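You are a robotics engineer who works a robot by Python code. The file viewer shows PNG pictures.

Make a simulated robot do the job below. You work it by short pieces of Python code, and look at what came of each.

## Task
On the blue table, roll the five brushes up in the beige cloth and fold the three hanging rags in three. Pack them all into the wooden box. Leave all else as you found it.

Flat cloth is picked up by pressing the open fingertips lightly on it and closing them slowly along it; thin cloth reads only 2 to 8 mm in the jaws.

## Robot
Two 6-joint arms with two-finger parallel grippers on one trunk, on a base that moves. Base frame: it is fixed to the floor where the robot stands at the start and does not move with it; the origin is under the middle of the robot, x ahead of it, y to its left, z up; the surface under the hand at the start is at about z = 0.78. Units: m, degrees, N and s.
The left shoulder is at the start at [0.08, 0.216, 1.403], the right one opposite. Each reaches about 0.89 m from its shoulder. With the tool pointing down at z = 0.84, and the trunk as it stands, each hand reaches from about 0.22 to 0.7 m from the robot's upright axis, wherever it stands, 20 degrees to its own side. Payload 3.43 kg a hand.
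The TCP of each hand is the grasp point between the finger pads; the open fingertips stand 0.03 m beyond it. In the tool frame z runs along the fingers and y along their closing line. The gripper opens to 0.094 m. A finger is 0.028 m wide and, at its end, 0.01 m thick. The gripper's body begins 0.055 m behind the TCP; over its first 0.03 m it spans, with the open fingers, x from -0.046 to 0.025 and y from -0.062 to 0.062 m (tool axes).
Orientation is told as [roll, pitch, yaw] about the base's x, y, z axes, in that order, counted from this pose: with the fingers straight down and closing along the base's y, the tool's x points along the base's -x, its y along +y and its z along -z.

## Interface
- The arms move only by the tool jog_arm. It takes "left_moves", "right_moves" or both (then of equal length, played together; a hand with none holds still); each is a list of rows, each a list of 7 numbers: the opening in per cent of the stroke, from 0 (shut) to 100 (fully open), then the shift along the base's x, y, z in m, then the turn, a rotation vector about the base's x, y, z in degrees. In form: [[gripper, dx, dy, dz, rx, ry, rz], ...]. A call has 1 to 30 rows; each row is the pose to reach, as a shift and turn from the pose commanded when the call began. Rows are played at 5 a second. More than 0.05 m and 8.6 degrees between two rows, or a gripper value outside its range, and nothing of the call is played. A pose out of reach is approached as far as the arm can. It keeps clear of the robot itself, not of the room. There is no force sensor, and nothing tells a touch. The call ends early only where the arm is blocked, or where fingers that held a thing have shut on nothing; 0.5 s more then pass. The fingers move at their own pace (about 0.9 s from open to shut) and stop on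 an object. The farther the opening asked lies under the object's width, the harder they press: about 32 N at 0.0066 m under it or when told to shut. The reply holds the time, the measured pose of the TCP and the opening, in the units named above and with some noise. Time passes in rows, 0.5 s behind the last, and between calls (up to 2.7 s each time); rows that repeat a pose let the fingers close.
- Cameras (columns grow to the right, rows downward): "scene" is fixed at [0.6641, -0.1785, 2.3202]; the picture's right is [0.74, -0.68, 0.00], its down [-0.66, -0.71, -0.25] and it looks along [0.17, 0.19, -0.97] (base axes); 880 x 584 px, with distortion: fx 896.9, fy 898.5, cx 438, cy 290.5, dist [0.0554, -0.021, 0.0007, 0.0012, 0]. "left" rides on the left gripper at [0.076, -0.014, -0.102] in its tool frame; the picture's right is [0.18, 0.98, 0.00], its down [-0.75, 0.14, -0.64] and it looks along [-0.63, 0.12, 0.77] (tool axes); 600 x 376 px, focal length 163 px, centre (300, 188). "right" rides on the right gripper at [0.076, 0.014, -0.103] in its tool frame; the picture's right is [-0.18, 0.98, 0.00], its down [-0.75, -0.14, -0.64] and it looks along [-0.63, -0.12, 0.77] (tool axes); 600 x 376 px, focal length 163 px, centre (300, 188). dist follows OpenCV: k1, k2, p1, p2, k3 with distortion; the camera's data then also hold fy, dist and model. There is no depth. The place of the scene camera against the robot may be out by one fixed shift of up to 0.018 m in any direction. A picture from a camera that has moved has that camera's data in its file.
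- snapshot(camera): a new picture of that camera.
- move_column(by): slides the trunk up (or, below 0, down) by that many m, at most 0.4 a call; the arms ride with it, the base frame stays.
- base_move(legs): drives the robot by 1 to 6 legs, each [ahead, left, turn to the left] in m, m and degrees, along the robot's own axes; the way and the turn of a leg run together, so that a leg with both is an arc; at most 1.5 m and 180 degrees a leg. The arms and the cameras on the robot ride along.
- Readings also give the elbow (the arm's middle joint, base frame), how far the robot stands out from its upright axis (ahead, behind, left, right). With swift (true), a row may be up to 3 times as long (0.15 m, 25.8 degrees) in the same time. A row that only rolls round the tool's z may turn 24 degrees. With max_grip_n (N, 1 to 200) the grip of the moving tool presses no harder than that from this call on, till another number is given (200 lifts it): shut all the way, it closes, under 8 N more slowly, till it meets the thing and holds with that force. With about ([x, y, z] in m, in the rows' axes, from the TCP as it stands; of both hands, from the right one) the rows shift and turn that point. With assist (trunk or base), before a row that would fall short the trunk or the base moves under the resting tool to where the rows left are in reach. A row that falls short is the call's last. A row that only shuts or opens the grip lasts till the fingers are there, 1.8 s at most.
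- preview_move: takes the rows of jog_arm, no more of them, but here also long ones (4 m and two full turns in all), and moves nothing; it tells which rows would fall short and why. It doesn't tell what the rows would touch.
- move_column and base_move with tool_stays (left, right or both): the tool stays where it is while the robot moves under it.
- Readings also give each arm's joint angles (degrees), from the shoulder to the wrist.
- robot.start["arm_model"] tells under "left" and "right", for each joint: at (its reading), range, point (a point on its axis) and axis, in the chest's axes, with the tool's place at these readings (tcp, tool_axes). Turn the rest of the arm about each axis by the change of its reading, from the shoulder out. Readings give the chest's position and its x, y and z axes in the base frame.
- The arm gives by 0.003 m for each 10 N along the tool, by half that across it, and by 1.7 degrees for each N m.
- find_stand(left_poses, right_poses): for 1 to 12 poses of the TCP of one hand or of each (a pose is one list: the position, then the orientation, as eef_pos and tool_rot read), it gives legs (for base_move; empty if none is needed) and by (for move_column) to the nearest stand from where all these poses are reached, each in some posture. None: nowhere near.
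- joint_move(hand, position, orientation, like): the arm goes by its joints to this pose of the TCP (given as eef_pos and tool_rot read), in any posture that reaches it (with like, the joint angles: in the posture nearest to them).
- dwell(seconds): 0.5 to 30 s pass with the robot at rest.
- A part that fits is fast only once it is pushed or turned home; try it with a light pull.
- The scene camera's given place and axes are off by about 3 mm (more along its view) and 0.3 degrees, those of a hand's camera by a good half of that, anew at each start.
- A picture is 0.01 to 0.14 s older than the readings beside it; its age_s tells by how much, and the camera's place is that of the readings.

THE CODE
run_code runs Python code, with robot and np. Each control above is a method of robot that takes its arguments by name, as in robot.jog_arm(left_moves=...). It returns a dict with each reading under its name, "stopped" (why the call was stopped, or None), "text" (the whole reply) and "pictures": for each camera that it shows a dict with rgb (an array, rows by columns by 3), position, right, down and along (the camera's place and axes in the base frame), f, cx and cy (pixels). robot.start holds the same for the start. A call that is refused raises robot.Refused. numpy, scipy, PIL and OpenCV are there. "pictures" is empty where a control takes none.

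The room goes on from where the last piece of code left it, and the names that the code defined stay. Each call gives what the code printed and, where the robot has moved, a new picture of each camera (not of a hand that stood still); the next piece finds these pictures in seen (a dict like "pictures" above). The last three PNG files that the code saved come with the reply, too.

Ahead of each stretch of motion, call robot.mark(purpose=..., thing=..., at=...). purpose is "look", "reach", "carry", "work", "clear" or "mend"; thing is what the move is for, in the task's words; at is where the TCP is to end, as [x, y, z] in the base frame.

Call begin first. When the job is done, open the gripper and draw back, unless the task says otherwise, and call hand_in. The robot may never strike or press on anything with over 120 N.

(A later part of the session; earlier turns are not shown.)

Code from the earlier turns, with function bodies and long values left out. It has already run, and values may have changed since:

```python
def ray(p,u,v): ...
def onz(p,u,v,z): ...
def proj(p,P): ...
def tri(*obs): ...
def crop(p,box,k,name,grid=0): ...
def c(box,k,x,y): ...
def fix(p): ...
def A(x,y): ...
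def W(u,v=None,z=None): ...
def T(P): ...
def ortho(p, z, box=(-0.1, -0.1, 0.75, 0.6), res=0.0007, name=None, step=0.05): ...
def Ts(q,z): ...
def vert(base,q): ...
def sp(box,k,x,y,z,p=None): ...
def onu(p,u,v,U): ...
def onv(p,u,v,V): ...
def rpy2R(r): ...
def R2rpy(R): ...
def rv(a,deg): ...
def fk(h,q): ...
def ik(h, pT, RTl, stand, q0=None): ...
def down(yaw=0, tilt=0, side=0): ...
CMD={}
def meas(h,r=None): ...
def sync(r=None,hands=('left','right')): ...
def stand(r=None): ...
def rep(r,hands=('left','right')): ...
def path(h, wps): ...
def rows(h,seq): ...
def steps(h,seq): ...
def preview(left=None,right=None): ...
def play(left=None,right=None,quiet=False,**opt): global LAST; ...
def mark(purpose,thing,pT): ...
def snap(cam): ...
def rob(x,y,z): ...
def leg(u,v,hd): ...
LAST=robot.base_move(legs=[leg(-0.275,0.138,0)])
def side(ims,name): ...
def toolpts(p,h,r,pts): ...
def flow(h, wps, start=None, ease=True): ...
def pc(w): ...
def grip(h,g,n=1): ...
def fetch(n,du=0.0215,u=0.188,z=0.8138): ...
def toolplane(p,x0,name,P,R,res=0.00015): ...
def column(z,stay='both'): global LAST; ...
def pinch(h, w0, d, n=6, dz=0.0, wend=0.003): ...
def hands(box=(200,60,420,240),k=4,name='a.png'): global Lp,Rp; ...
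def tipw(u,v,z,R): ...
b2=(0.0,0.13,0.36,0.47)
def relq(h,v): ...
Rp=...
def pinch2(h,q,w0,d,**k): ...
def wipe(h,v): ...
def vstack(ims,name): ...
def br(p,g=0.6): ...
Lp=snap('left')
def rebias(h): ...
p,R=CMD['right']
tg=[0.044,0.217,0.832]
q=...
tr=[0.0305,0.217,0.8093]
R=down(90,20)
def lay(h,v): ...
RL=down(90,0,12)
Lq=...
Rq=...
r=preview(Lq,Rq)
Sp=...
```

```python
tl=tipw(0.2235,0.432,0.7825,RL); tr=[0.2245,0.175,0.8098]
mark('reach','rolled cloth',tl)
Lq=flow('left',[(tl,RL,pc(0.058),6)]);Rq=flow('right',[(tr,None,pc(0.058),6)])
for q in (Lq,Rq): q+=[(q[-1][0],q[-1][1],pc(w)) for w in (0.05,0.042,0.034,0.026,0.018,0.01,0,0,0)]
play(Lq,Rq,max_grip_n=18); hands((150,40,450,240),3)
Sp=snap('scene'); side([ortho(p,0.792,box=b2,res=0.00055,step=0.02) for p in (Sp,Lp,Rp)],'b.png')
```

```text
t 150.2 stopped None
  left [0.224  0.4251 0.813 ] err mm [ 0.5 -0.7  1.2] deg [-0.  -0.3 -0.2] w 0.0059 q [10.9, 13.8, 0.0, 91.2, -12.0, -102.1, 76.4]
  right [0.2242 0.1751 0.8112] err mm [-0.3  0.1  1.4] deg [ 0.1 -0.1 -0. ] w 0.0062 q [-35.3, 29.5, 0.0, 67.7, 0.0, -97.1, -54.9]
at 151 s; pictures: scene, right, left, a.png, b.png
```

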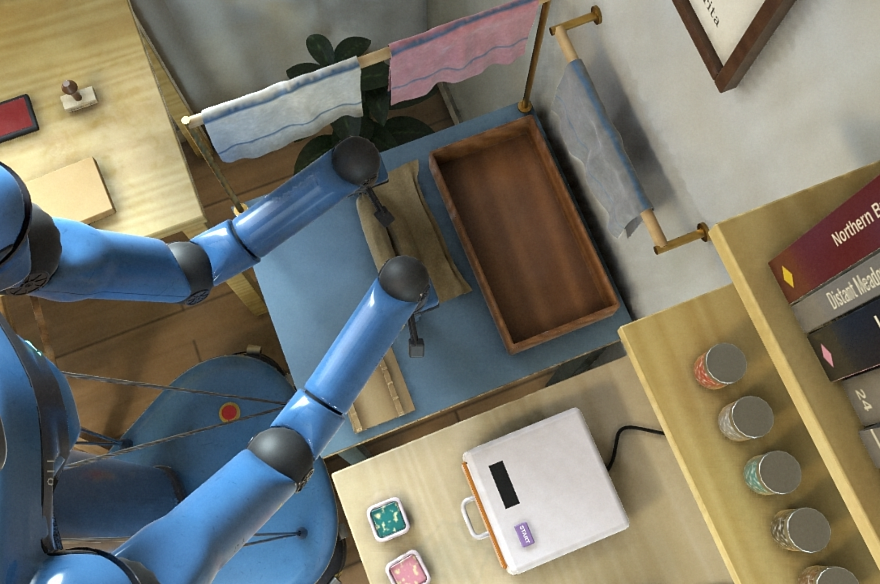

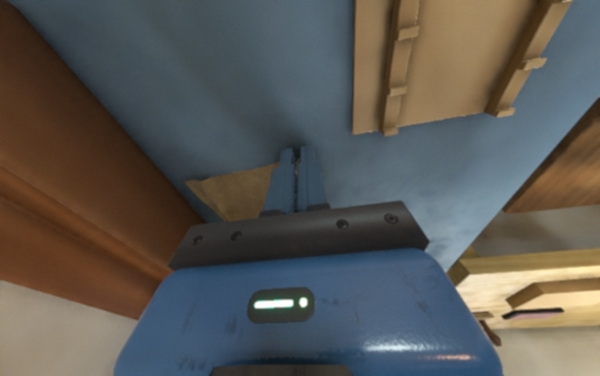

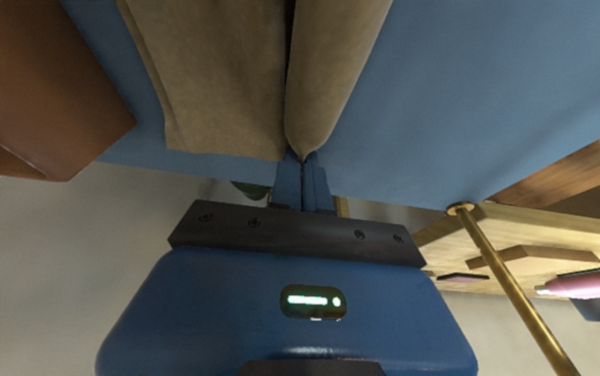

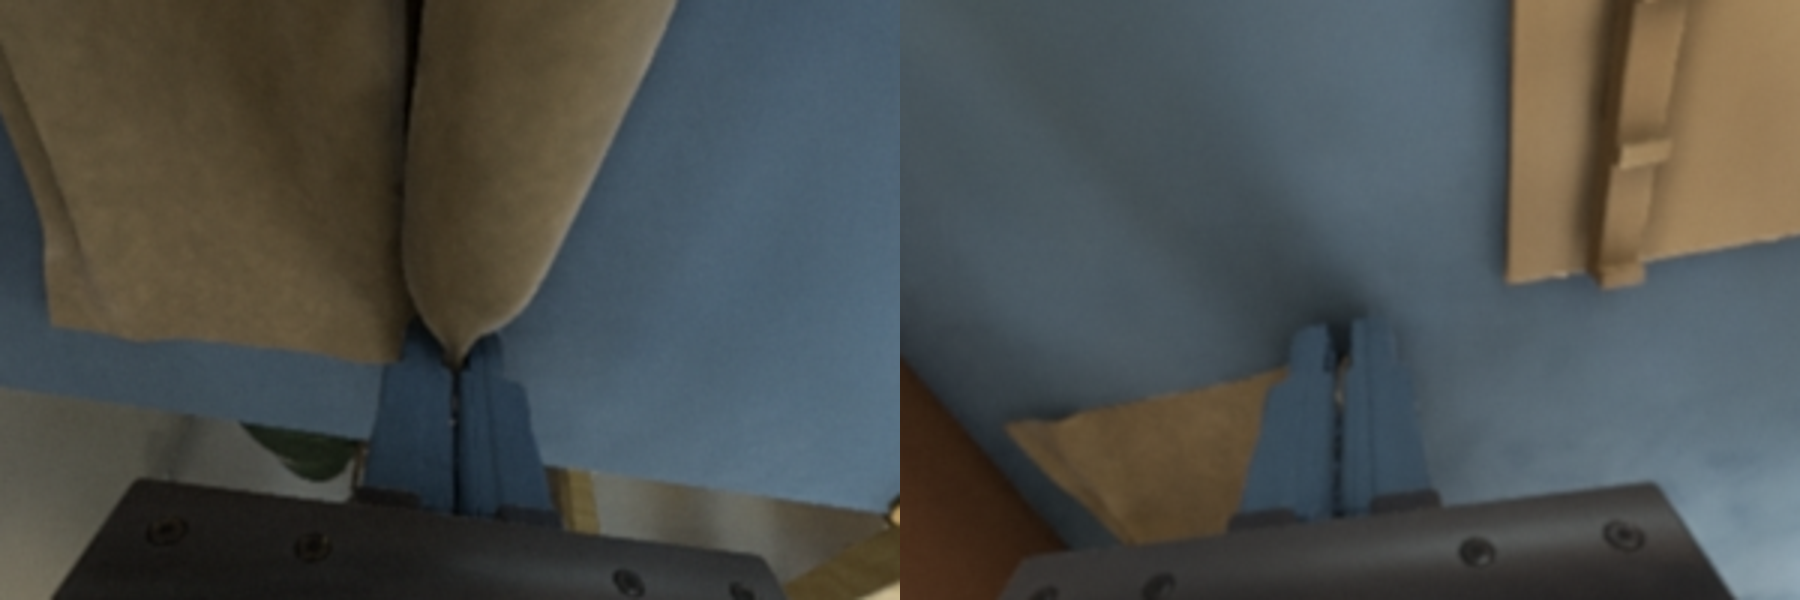

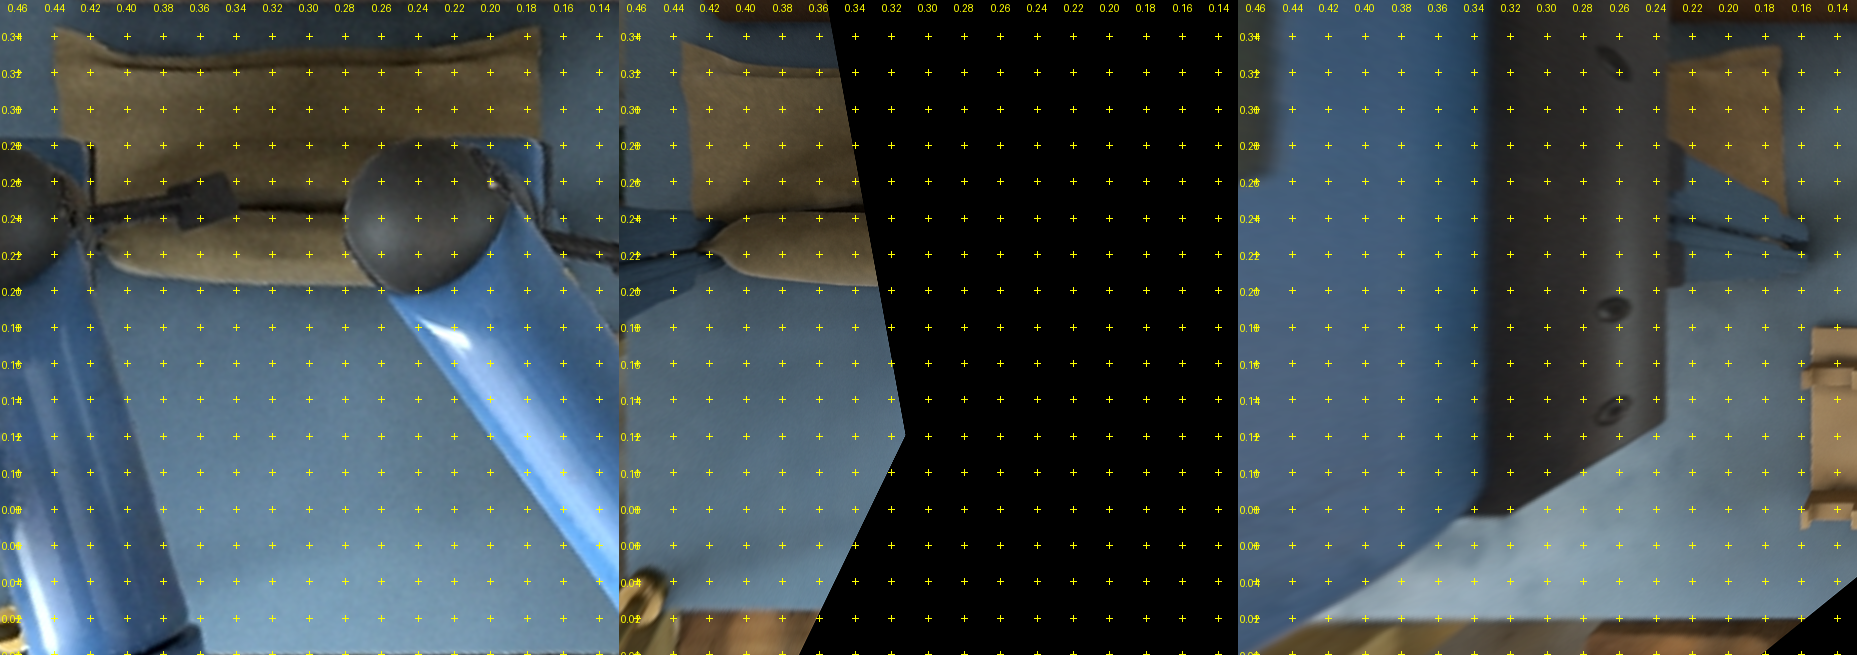

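```python
def both(wps):
    # wps: (u,dv,z_tip,tilt,n) for the two held ends
    out=[]
    for h,v,sd,dz in (('left',VL,SDL,DZL),('right',VR,0,0)):
        w=[]
        for (u,dv,z,t,n) in wps:
            R=down(90,t,sd); w.append((tipw(u,v+dv,z+dz,R),R,0,n))
        out.append(flow(h,w))
    return out
VL,VR,SDL,DZL=0.432,0.175,12,0.0027
Lq,Rq=both([(0.222,-0.012,0.805,3,4),(0.205,-0.035,0.855,14,4),(0.178,-0.04,0.898,26,5),(0.20,-0.04,0.888,24,3),(0.255,-0.04,0.835,14,5),(0.292,-0.04,0.797,4,4),(0.30,-0.04,0.7865,0,3)])
r=preview(Lq,Rq)
if 'short' not in r['text']:
    mark('work','rolled cloth',Lq[-1][0]); play(Lq,Rq); hands((150,0,550,240),2)
    Sp=snap('scene'); b2=(0.1,0.09,0.37,0.43); side([ortho(p,0.785,box=b2,res=0.00055,step=0.02) for p in (Sp,Lp,Rp)],'b.png')
```

```text
left 28 max step [0.018 3.252]
right 28 max step [0.018 3.252]
every row is in reach
t 159.9 stopped None
  left [0.3002 0.3857 0.818 ] err mm [ 0.2 -0.1 -0.5] deg [ 0.2 -0.3 -0.3] w 0.0059 q [4.8, 25.5, 0.0, 74.7, -12.3, -98.5, 83.1]
  right [0.3    0.1348 0.8167] err mm [ 0.  -0.2  0.2] deg [-0.1 -0.2  0. ] w 0.0062 q [-27.7, 38.7, 0.0, 52.8, -0.2, -91.4, -62.5]
at 161 s; pictures: scene, right, left, a.png, b.png
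```

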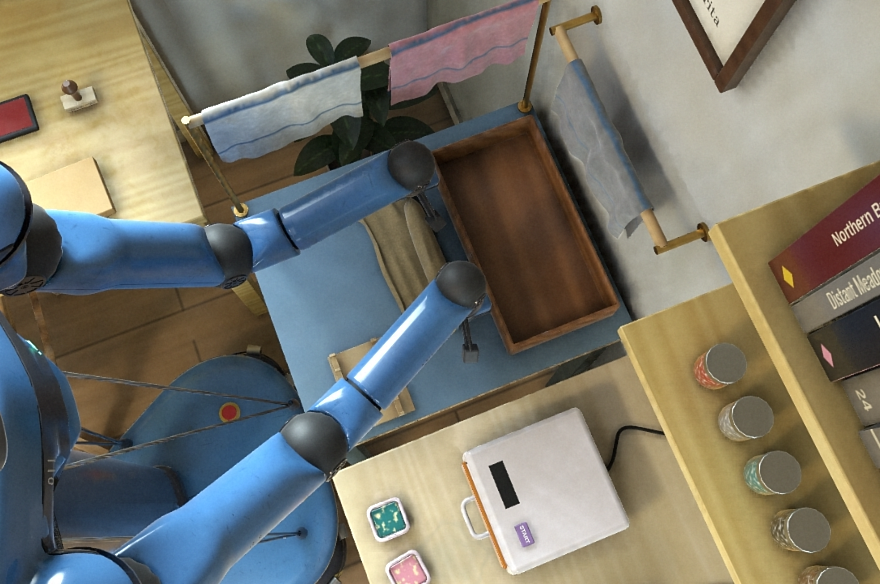

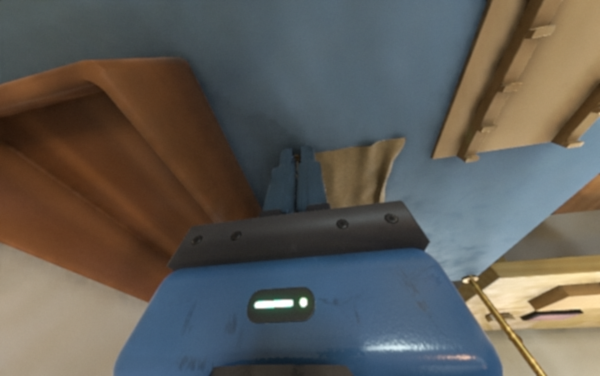

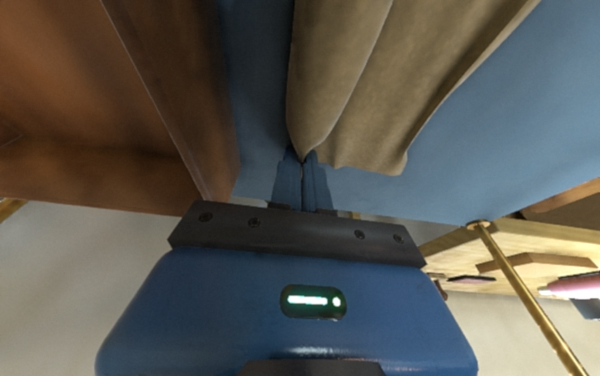

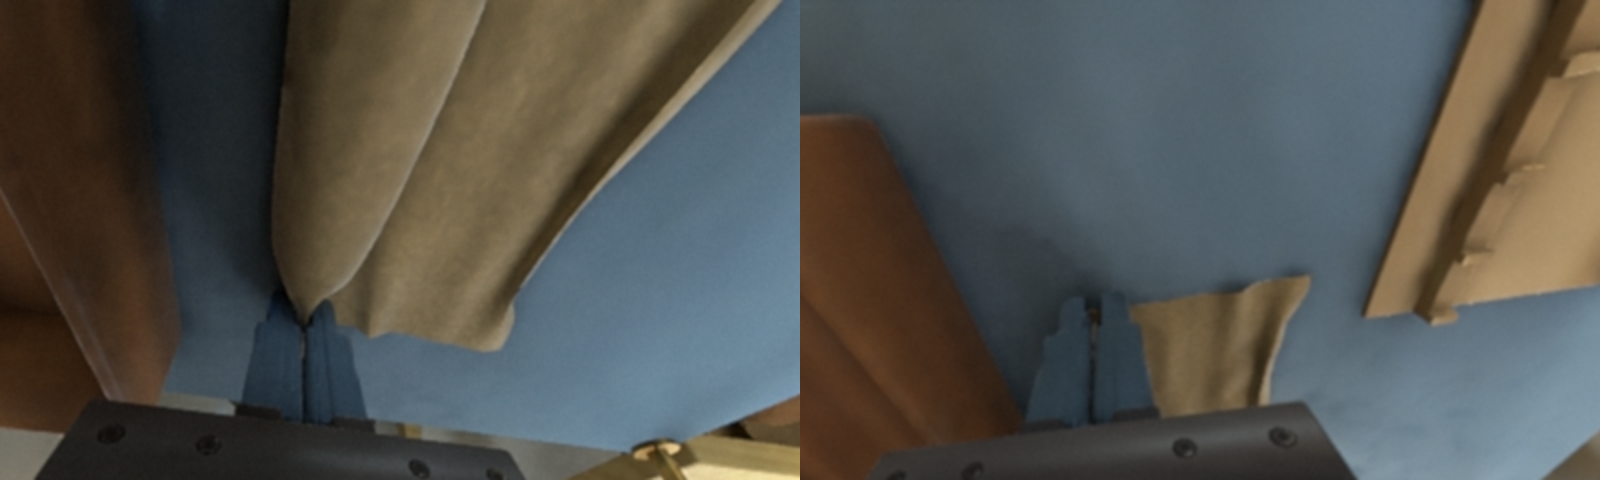

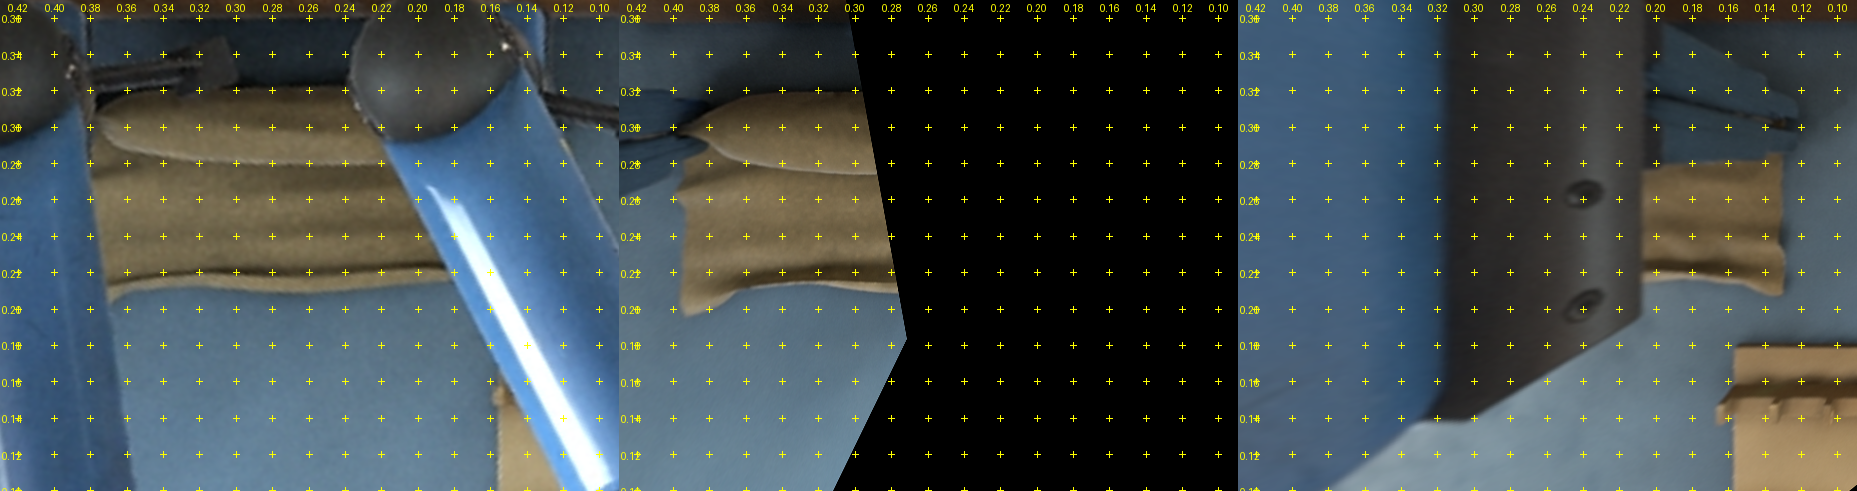

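```python
def rel_to(h,tg,w=0.024):
    p,R=CMD[h]
    q=[(p+[0,0,-0.002],R,0),(p+[0,0,-0.002],R,pc(0.022)),(p+[0,0,-0.001],R,pc(0.022))]
    q+=flow(h,[(p-0.045*R[:,2],R,pc(0.024),4),([0.245,(tg[1]+p[1])/2,0.866],down(90,3),pc(w),3),(tg,down(90),pc(w),4)],start=q[-1])
    return q
Lq=rel_to('left',[0.217,0.35,0.835]);Rq=rel_to('right',[0.219,0.178,0.835])
r=preview(Lq,Rq)
if 'short' not in r['text']:
    mark('reach','beige cloth',Lq[-1][0]); play(Lq,Rq,max_grip_n=15); hands((100,0,500,240),2)
    Sp=snap('scene'); side([ortho(p,0.783,box=b2,res=0.00055,step=0.02) for p in (Sp,Lp,Rp)],'b.png')
```

```text
left 14 max step [0.024 5.955]
right 14 max step [0.026 1.453]
every row is in reach
t 165.2 stopped None
  left [0.2178 0.3494 0.8336] err mm [ 0.8 -0.6 -1.4] deg [ 0.2  0.1 -0.1] w 0.025 q [6.6, 12.9, 0.0, 97.0, -0.2, -110.0, 83.5]
  right [0.2192 0.1775 0.8342] err mm [ 0.2 -0.5 -0.8] deg [-0.  -0.2 -0.1] w 0.0222 q [-35.9, 29.0, 0.0, 72.7, -0.2, -101.5, -54.2]
at 165 s; pictures: scene, right, left, a.png, b.png
```

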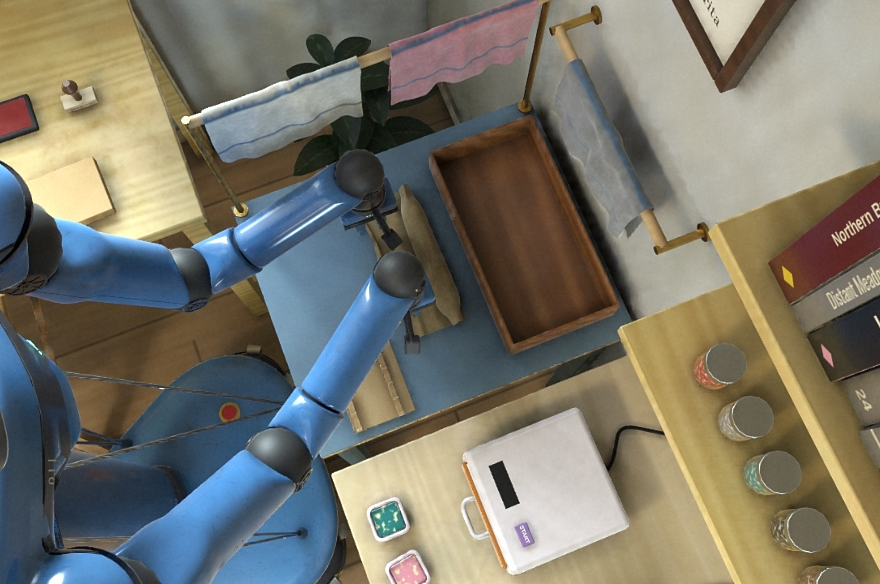

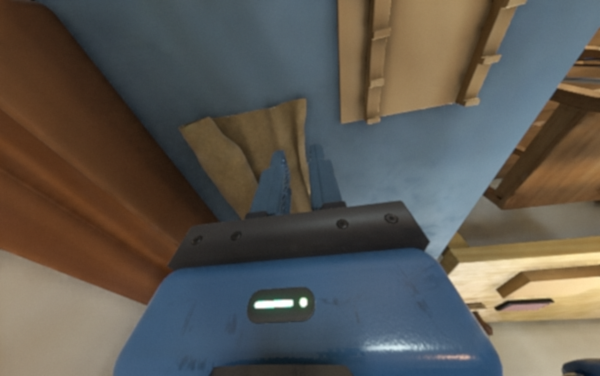

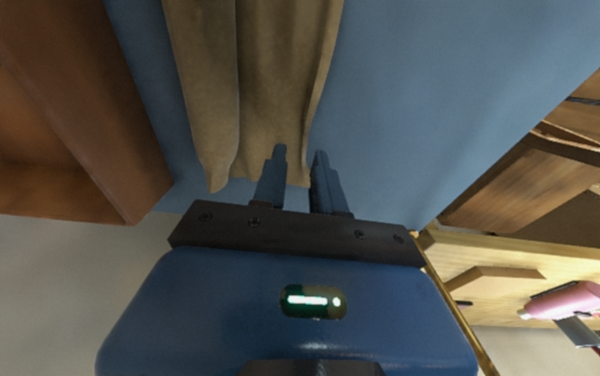

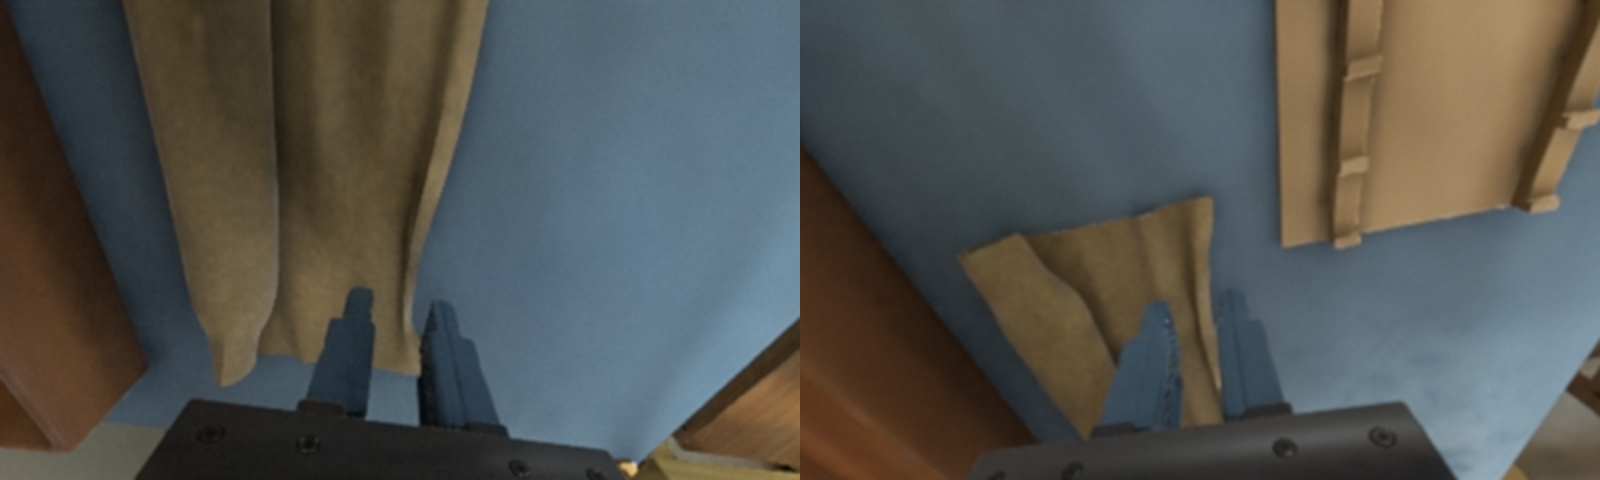

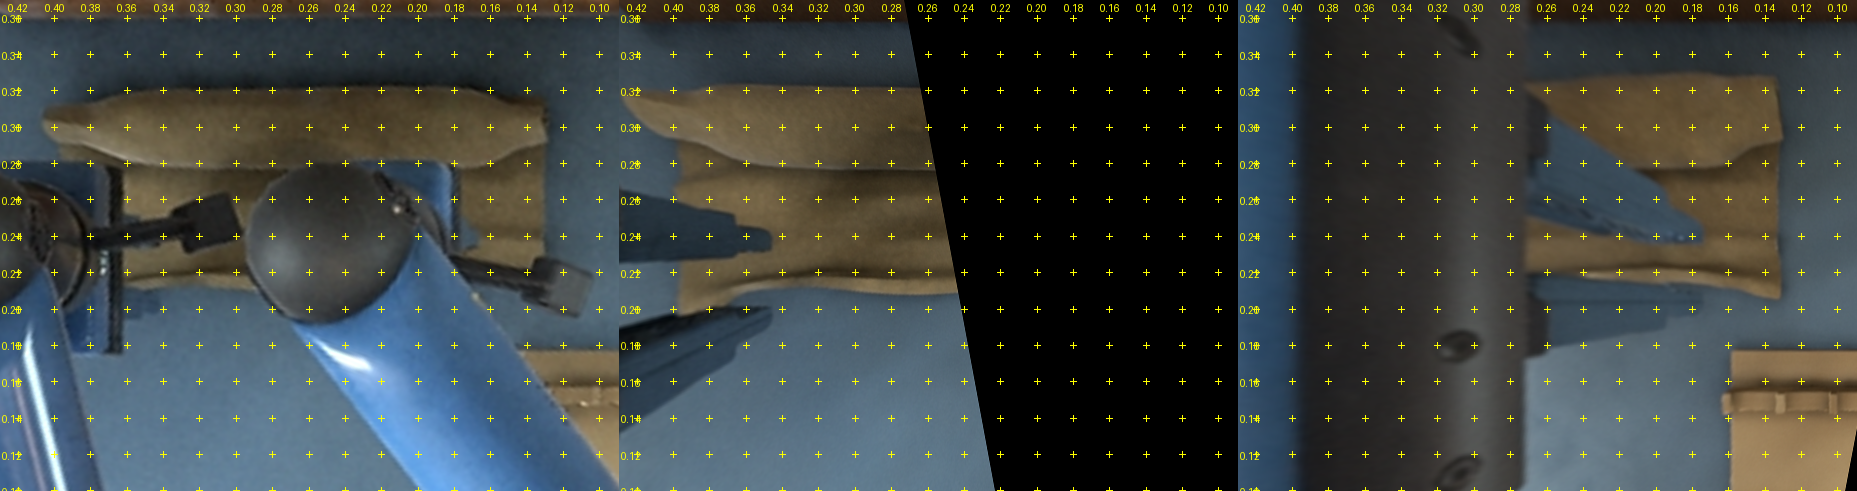

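```python
tl=[0.2125,0.35,0.8098]; tr=[0.2145,0.178,0.8098]
mark('reach','beige cloth',tl)
Lq=flow('left',[([0.213,0.35,0.826],down(90),pc(0.025),2),(tl,None,None,3)])
Rq=flow('right',[([0.215,0.178,0.826],down(90),pc(0.025),2),(tr,None,None,3)])
play(pinch2('left',Lq,0.025,[1,0,0]),pinch2('right',Rq,0.025,[1,0,0]))
assert LAST['left_gripper_width']>0.001 and LAST['right_gripper_width']>0.001
def arc(h,v):
    wps=[]
    for (u,z,t,n) in [(0.231,0.80,2,2),(0.255,0.828,7,3),(0.285,0.835,11,3),(0.312,0.817,15,4)]:
        R=down(90,t); wps.append((tipw(u,v,z,R),R,0,n))
    return flow(h,wps)
Lq=arc('left',0.35); Rq=arc('right',0.178)
r=preview(Lq,Rq)
if 'short' not in r['text']:
    mark('work','beige cloth',Lq[-1][0]); play(Lq,Rq); hands((150,0,450,240),3)
    Sp=snap('scene'); side([ortho(p,0.795,box=b2,res=0.00055,step=0.02) for p in (Sp,Lp,Rp)],'b.png')
```

```text
t 168.7 stopped None
  left [0.2238 0.3498 0.8109] err mm [ 0.3 -0.2  1.1] deg [ 0.1  0.1 -0.1] w 0.0023 q [6.6, 13.3, 0.0, 92.2, -0.1, -105.6, 83.5]
  right [0.2242 0.1777 0.811 ] err mm [-1.3 -0.3  1.2] deg [-0.  -0.3  0. ] w 0.002 q [-35.6, 29.8, 0.0, 67.1, -0.2, -96.7, -54.7]
left 12 max step [0.013 1.805]
right 12 max step [0.013 1.805]
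every row is in reach
t 171.6 stopped None
  left [0.305 0.35  0.845] err mm [ 0.7 -0.  -1. ] deg [0.1 0.2 0. ] w 0.002 q [6.2, 18.4, 0.0, 90.0, 1.4, -93.7, 84.3]
  right [0.3042 0.178  0.8455] err mm [-0.  -0.  -0.5] deg [-0.   0.   0.1] w 0.002 q [-34.0, 34.2, 0.0, 64.7, -8.3, -86.3, -56.7]
at 172 s; pictures: scene, right, left, a.png, b.png
```

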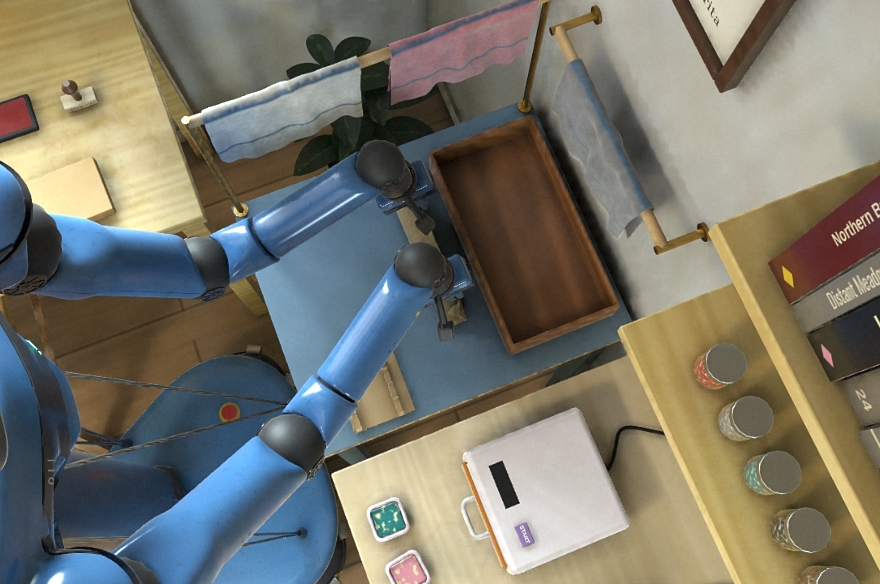

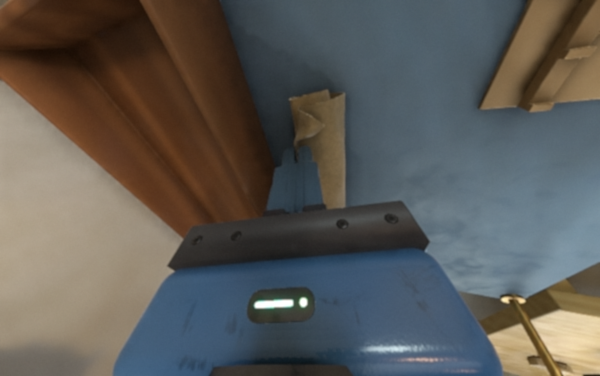

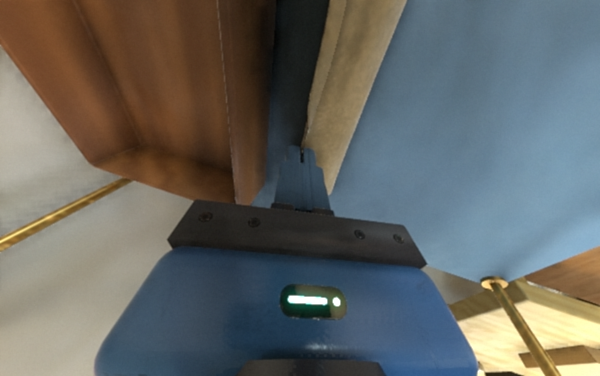

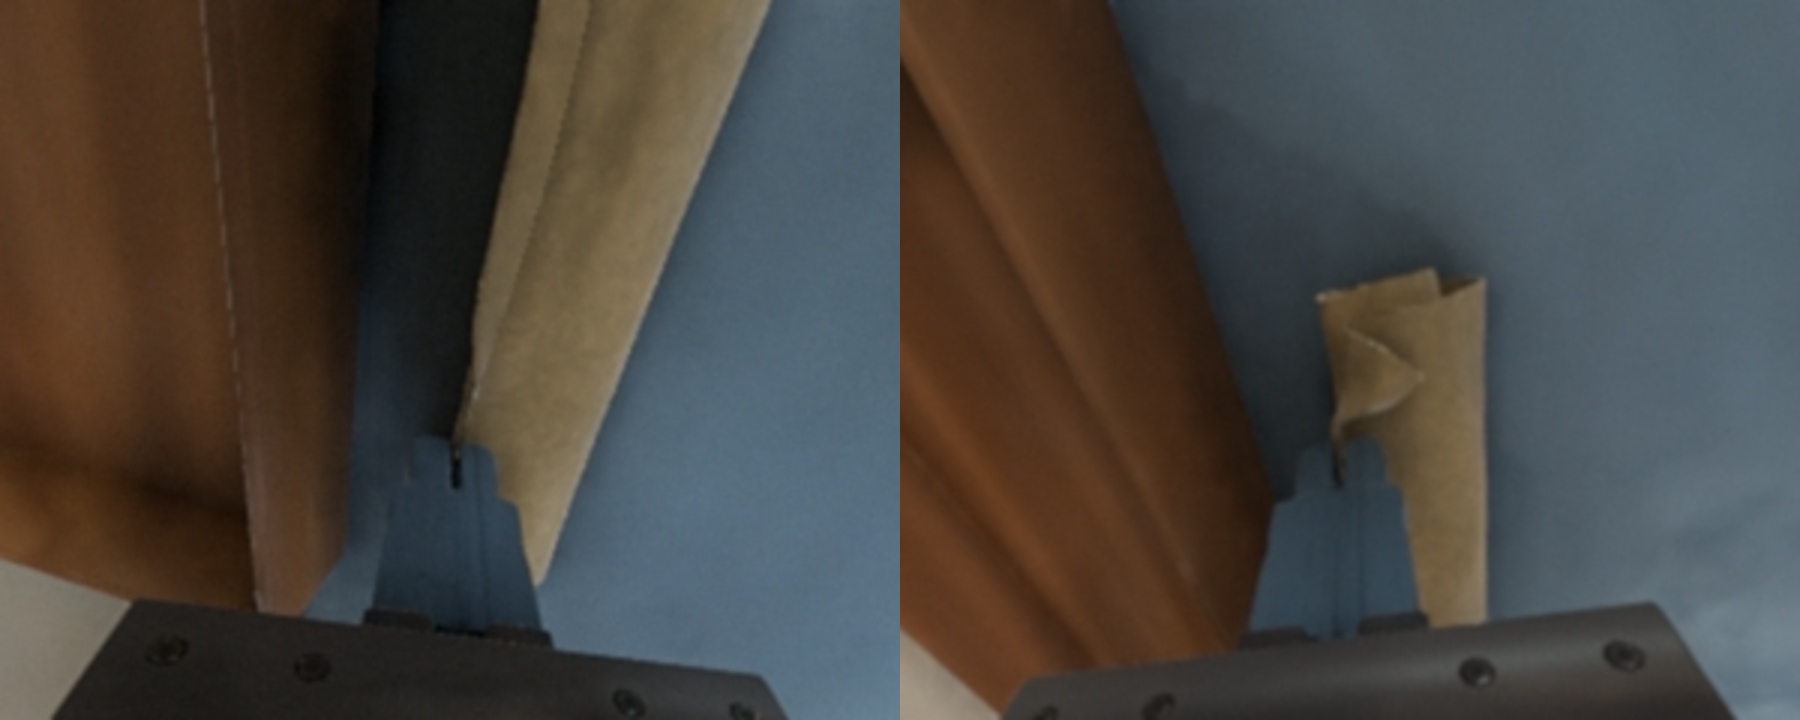

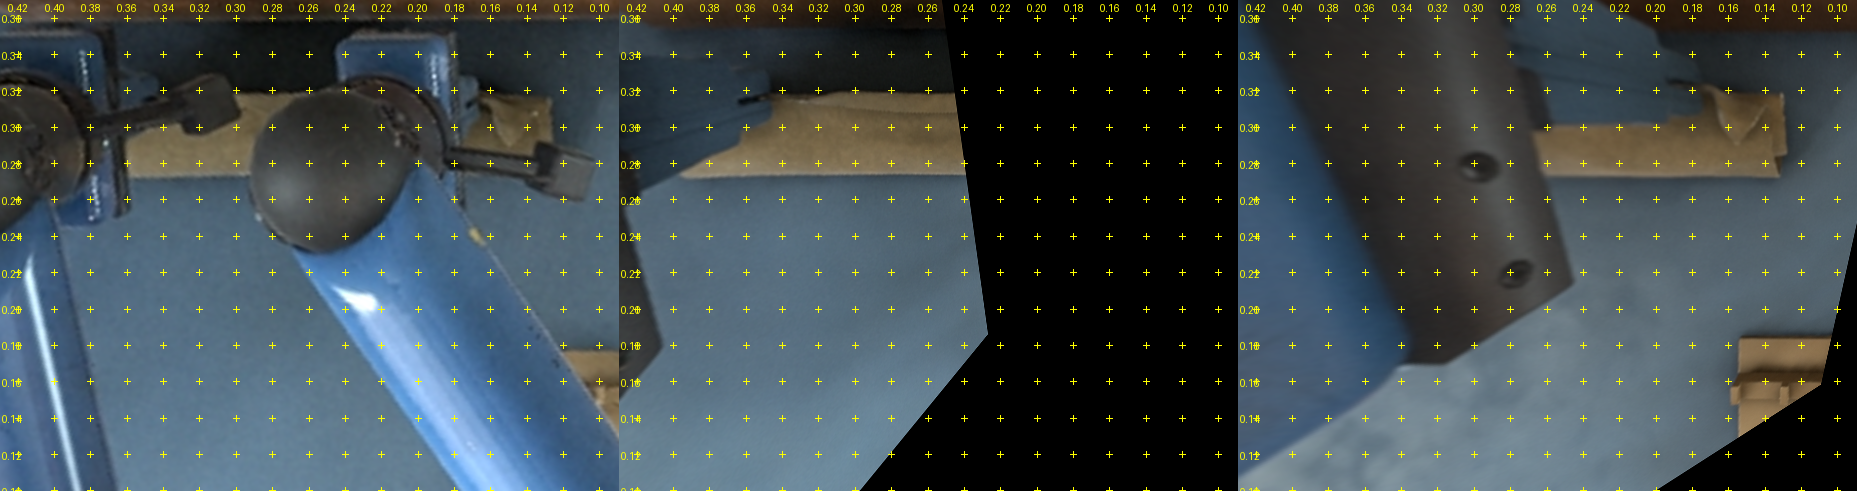

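```python
R=down(90,15)
def fin(h,v,v2):
    q=flow(h,[(tipw(0.321,v,0.813,R),R,0,3)])
    q+=[(tipw(0.323,v,0.813,R),R,pc(0.010)),(tipw(0.325,v,0.813,R),R,pc(0.010))]
    q+=flow(h,[(tipw(0.335,v,0.807,R),R,pc(0.010),3),(tipw(0.339,v,0.797,R),R,pc(0.010),2),(tipw(0.3405,v,0.825,R),R,pc(0.012),3),([0.31,(v+2*v2)/3,0.866],down(90,5),pc(0.045),3),([0.299,v2,0.856],down(90),pc(0.064),4)],start=q[-1])
    return q
Lq=fin('left',0.35,0.391);Rq=fin('right',0.178,0.137)
r=preview(Lq,Rq)
if 'short' not in r['text']:
    mark('work','rolled cloth',Lq[-1][0]); play(Lq,Rq); hands((150,0,450,240),3)
    Sp=snap('scene'); side([ortho(p,0.795,box=b2,res=0.00055,step=0.02) for p in (Sp,Lp,Rp)],'b.png')
```

```text
left 20 max step [0.016 4.402]
right 20 max step [0.016 4.402]
every row is in reach
t 176.4 stopped None
  left [0.2996 0.3909 0.855 ] err mm [ 0.6 -0.1 -1. ] deg [-0.  -0.  -0.1] w 0.0647 q [10.2, 27.5, 0.0, 79.0, 0.0, -106.4, 79.9]
  right [0.2989 0.1371 0.8557] err mm [-0.1  0.1 -0.3] deg [-0.1 -0.3  0.2] w 0.0647 q [-28.0, 38.3, 0.0, 60.6, -0.2, -98.6, -62.4]
at 176 s; pictures: scene, right, left, a.png, b.png
```

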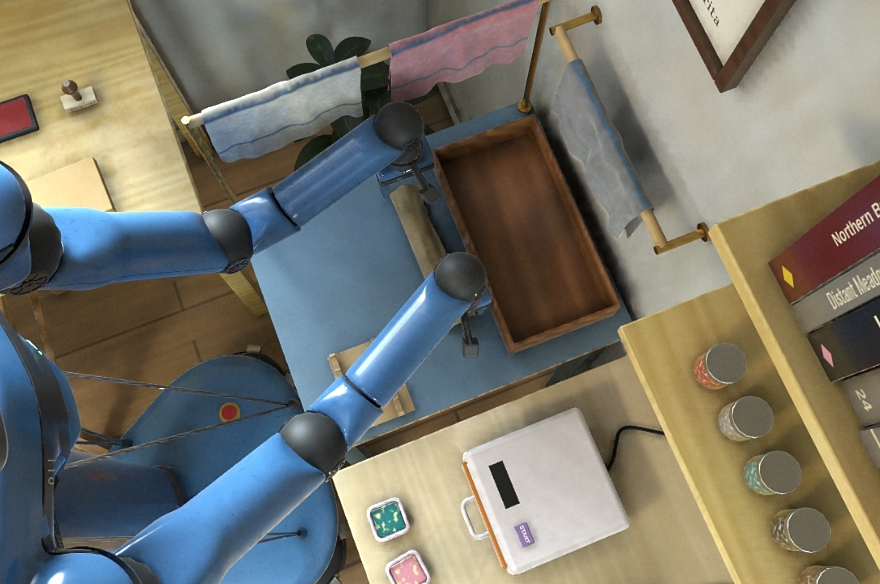

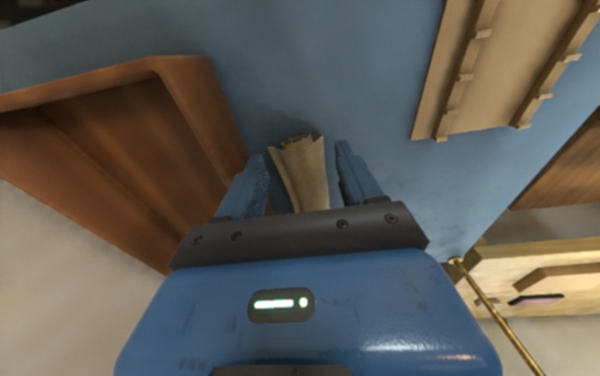

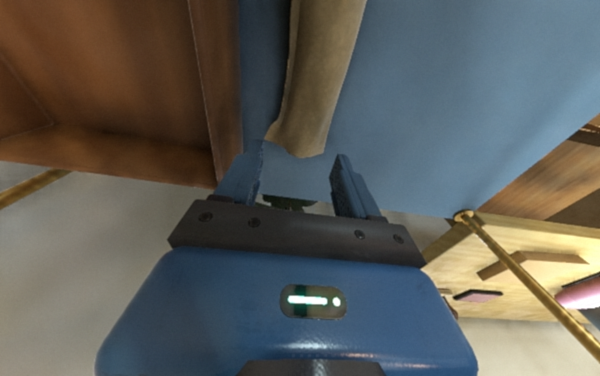

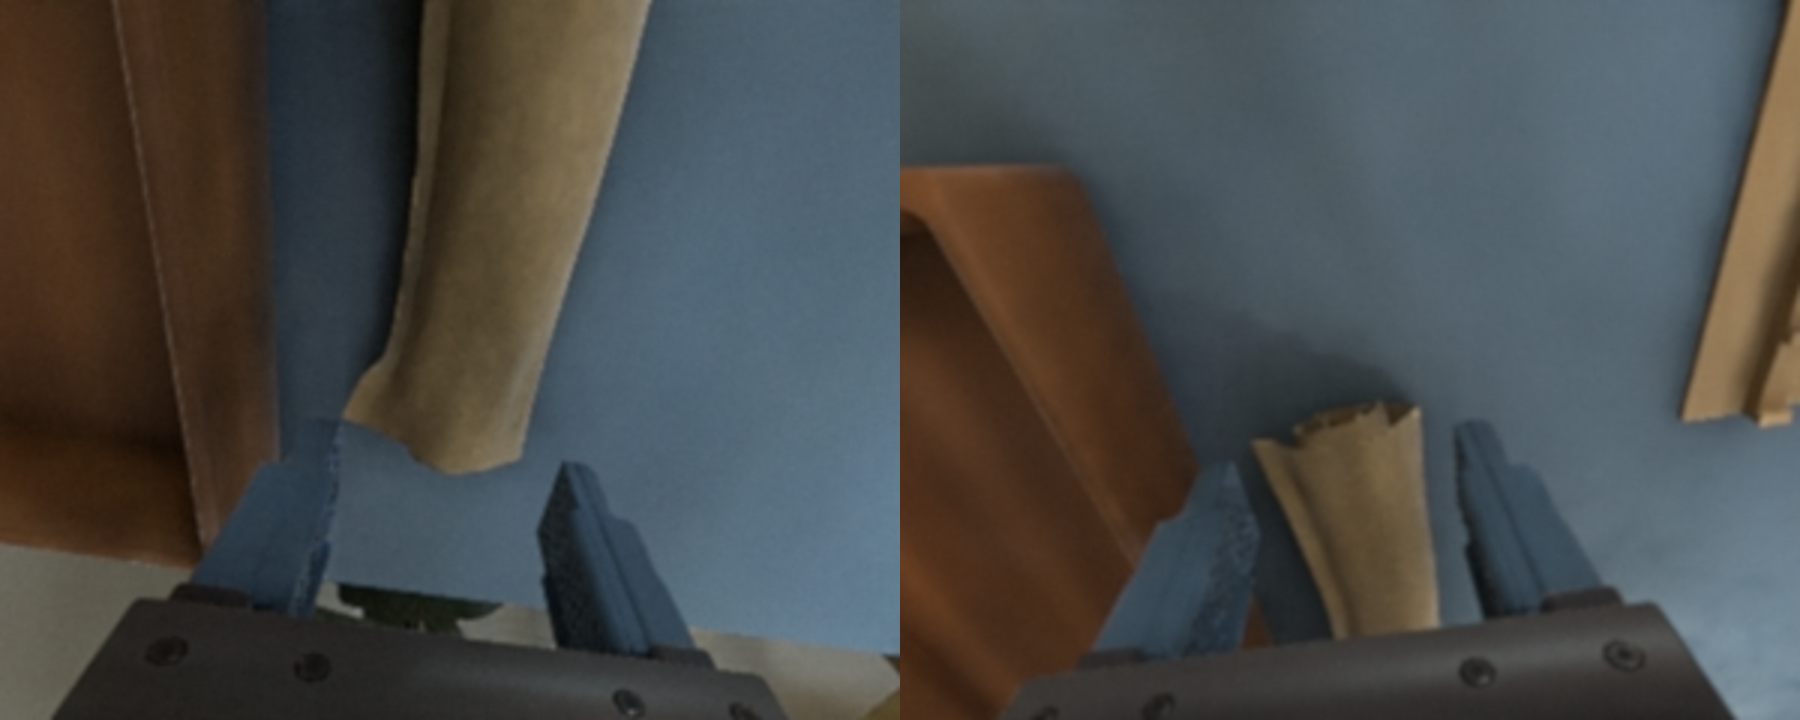

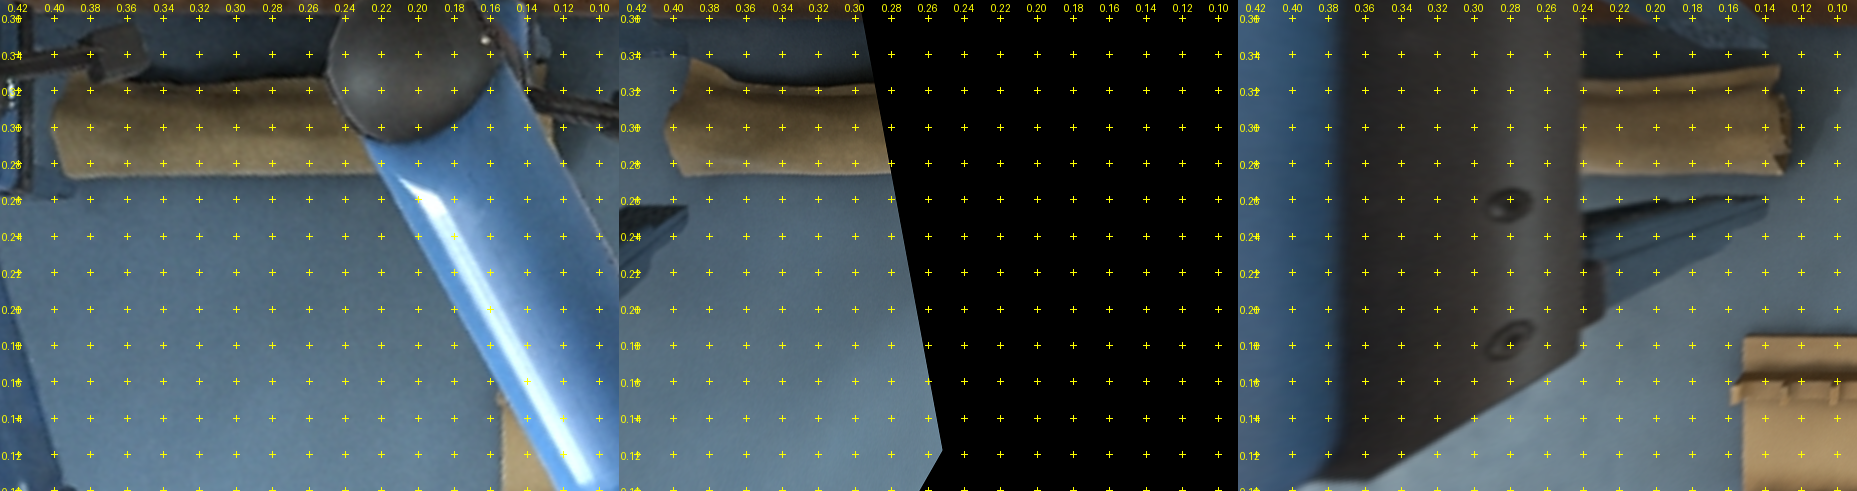

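```python
st=stand()
for cz in (1.13,1.17,1.20):
    s_=st[:3]+(cz,); print(cz)
    for t in (35,40):
      for h,v in (('left',0.352),('right',0.096)):
        R=down(90,t)
        for u,z in ((0.42,0.865),(0.526,0.795)):
            print(' ',h,u,z,t,ik(h,tipw(u,v,z,R),R,s_)[:3])
tl=[0.303,0.392,0.8098]; tr=[0.302,0.136,0.8098]
mark('reach','rolled cloth',tl)
Lq=flow('left',[(tl,None,pc(0.065),6)]);Rq=flow('right',[(tr,None,pc(0.065),6)])
for q in (Lq,Rq):
    p,R,_=q[-1]; q+=[(p+[-0.0035*min(1,i/4),0,0],R,pc(w)) for i,w in enumerate((0.057,0.049,0.041,0.033,0.025,0.017,0.009,0,0,0))]
play(Lq,Rq,max_grip_n=18); hands((150,40,450,240),3)
```

```text
1.13
  left 0.42 0.865 35 (array([   6.,   36.,   99.,    3., -100.,   86.]), np.float64(0.0), array([0.035, 0.326, 0.86 ]))
  left 0.526 0.795 35 (array([  5.,  47.,  63.,   3., -76.,  85.]), np.float64(0.0), array([0.082, 0.326, 0.911]))
  right 0.42 0.865 35 (array([-25.,  43.,  86., -14., -96., -71.]), np.float64(0.0), array([ 0.038, -0.017,  0.888]))
  right 0.526 0.795 35 (array([-21.,  57.,  45., -13., -69., -68.]), np.float64(0.0), array([ 0.093, -0.016,  0.962]))
  left 0.42 0.865 40 (array([  6.,  33., 102.,   4., -95.,  86.]), np.float64(0.0), array([0.02 , 0.326, 0.847]))
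  left 0.526 0.795 40 (array([  5.,  43.,  68.,   3., -72.,  85.]), np.float64(0.0), array([0.067, 0.325, 0.893]))
  right 0.42 0.865 40 (array([-25.,  39.,  90., -16., -92., -71.]), np.float64(0.0), array([ 0.025, -0.019,  0.874]))
  right 0.526 0.795 40 (array([-21.,  52.,  51., -15., -66., -67.]), np.float64(0.0), array([ 0.079, -0.018,  0.937]))
1.17
  left 0.42 0.865 35 (array([  6.,  33.,  97.,   3., -94.,  85.]), np.float64(0.0), array([0.018, 0.325, 0.885]))
  left 0.526 0.795 35 (array([  5.,  46.,  59.,   3., -70.,  85.]), np.float64(0.0), array([0.076, 0.325, 0.943]))
  right 0.42 0.865 35 (array([-25.,  39.,  84., -14., -91., -70.]), np.float64(0.0), array([ 0.026, -0.023,  0.913]))
  right 0.526 0.795 35 (array([-21.,  56.,  38., -13., -62., -67.]), np.float64(0.0), array([ 0.092, -0.016,  1.   ]))
  left 0.42 0.865 40 (array([  6.,  29., 100.,   4., -89.,  85.]), np.float64(0.0), array([0.001, 0.324, 0.873]))
  left 0.526 0.795 40 (array([  5.,  42.,  64.,   3., -66.,  85.]), np.float64(0.0), array([0.06 , 0.325, 0.925]))
  right 0.42 0.865 40 (array([-25.,  36.,  87., -16., -87., -69.]), np.float64(0.0), array([ 0.011, -0.026,  0.9  ]))
  right 0.526 0.795 40 (array([-21.,  51.,  45., -16., -60., -66.]), np.float64(0.0), array([ 0.077, -0.019,  0.974]))
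1.2
  left 0.42 0.865 35 (array([  6.,  30.,  95.,   3., -90.,  85.]), np.float64(0.0), array([0.005, 0.323, 0.906]))
  left 0.526 0.795 35 (array([  5.,  45.,  55.,   3., -65.,  85.]), np.float64(0.0), array([0.073, 0.325, 0.97 ]))
  right 0.42 0.865 35 (array([-25.,  37.,  82., -14., -87., -69.]), np.float64(0.0), array([ 0.017, -0.027,  0.934]))
  right 0.526 0.795 35 (array([-21.,  58.,  30., -14., -55., -65.]), np.float64(0.0), array([ 0.096, -0.015,  1.037]))
  left 0.42 0.865 40 (array([  6.,  27.,  98.,   4., -85.,  85.]), np.float64(0.0), array([-0.011,  0.322,  0.894]))
  left 0.526 0.795 40 (array([  5.,  41.,  60.,   4., -61.,  84.]), np.float64(0.0), array([0.057, 0.325, 0.951]))
  right 0.42 0.865 40 (array([-25.,  34.,  85., -16., -83., -68.]), np.float64(0.0), array([ 0.002, -0.03 ,  0.921]))
  right 0.526 0.795 40 (array([-21.,  52.,  39., -17., -54., -64.]), np.float64(0.0), array([ 0.078, -0.019,  1.006]))
t 183.2 stopped None
  left [0.3002 0.3919 0.8098] err mm [ 0.7 -0.1  0. ] deg [-0.1  0.2 -0.2] w 0.007 q [10.3, 27.0, 0.0, 71.6, 0.1, -98.7, 79.7]
  right [0.2981 0.136  0.8101] err mm [-0.4  0.   0.3] deg [ 0.  -0.2  0.2] w 0.007 q [-27.9, 38.5, 0.0, 51.9, -0.1, -90.2, -62.6]
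at 183 s; pictures: scene, right, left, a.png
```

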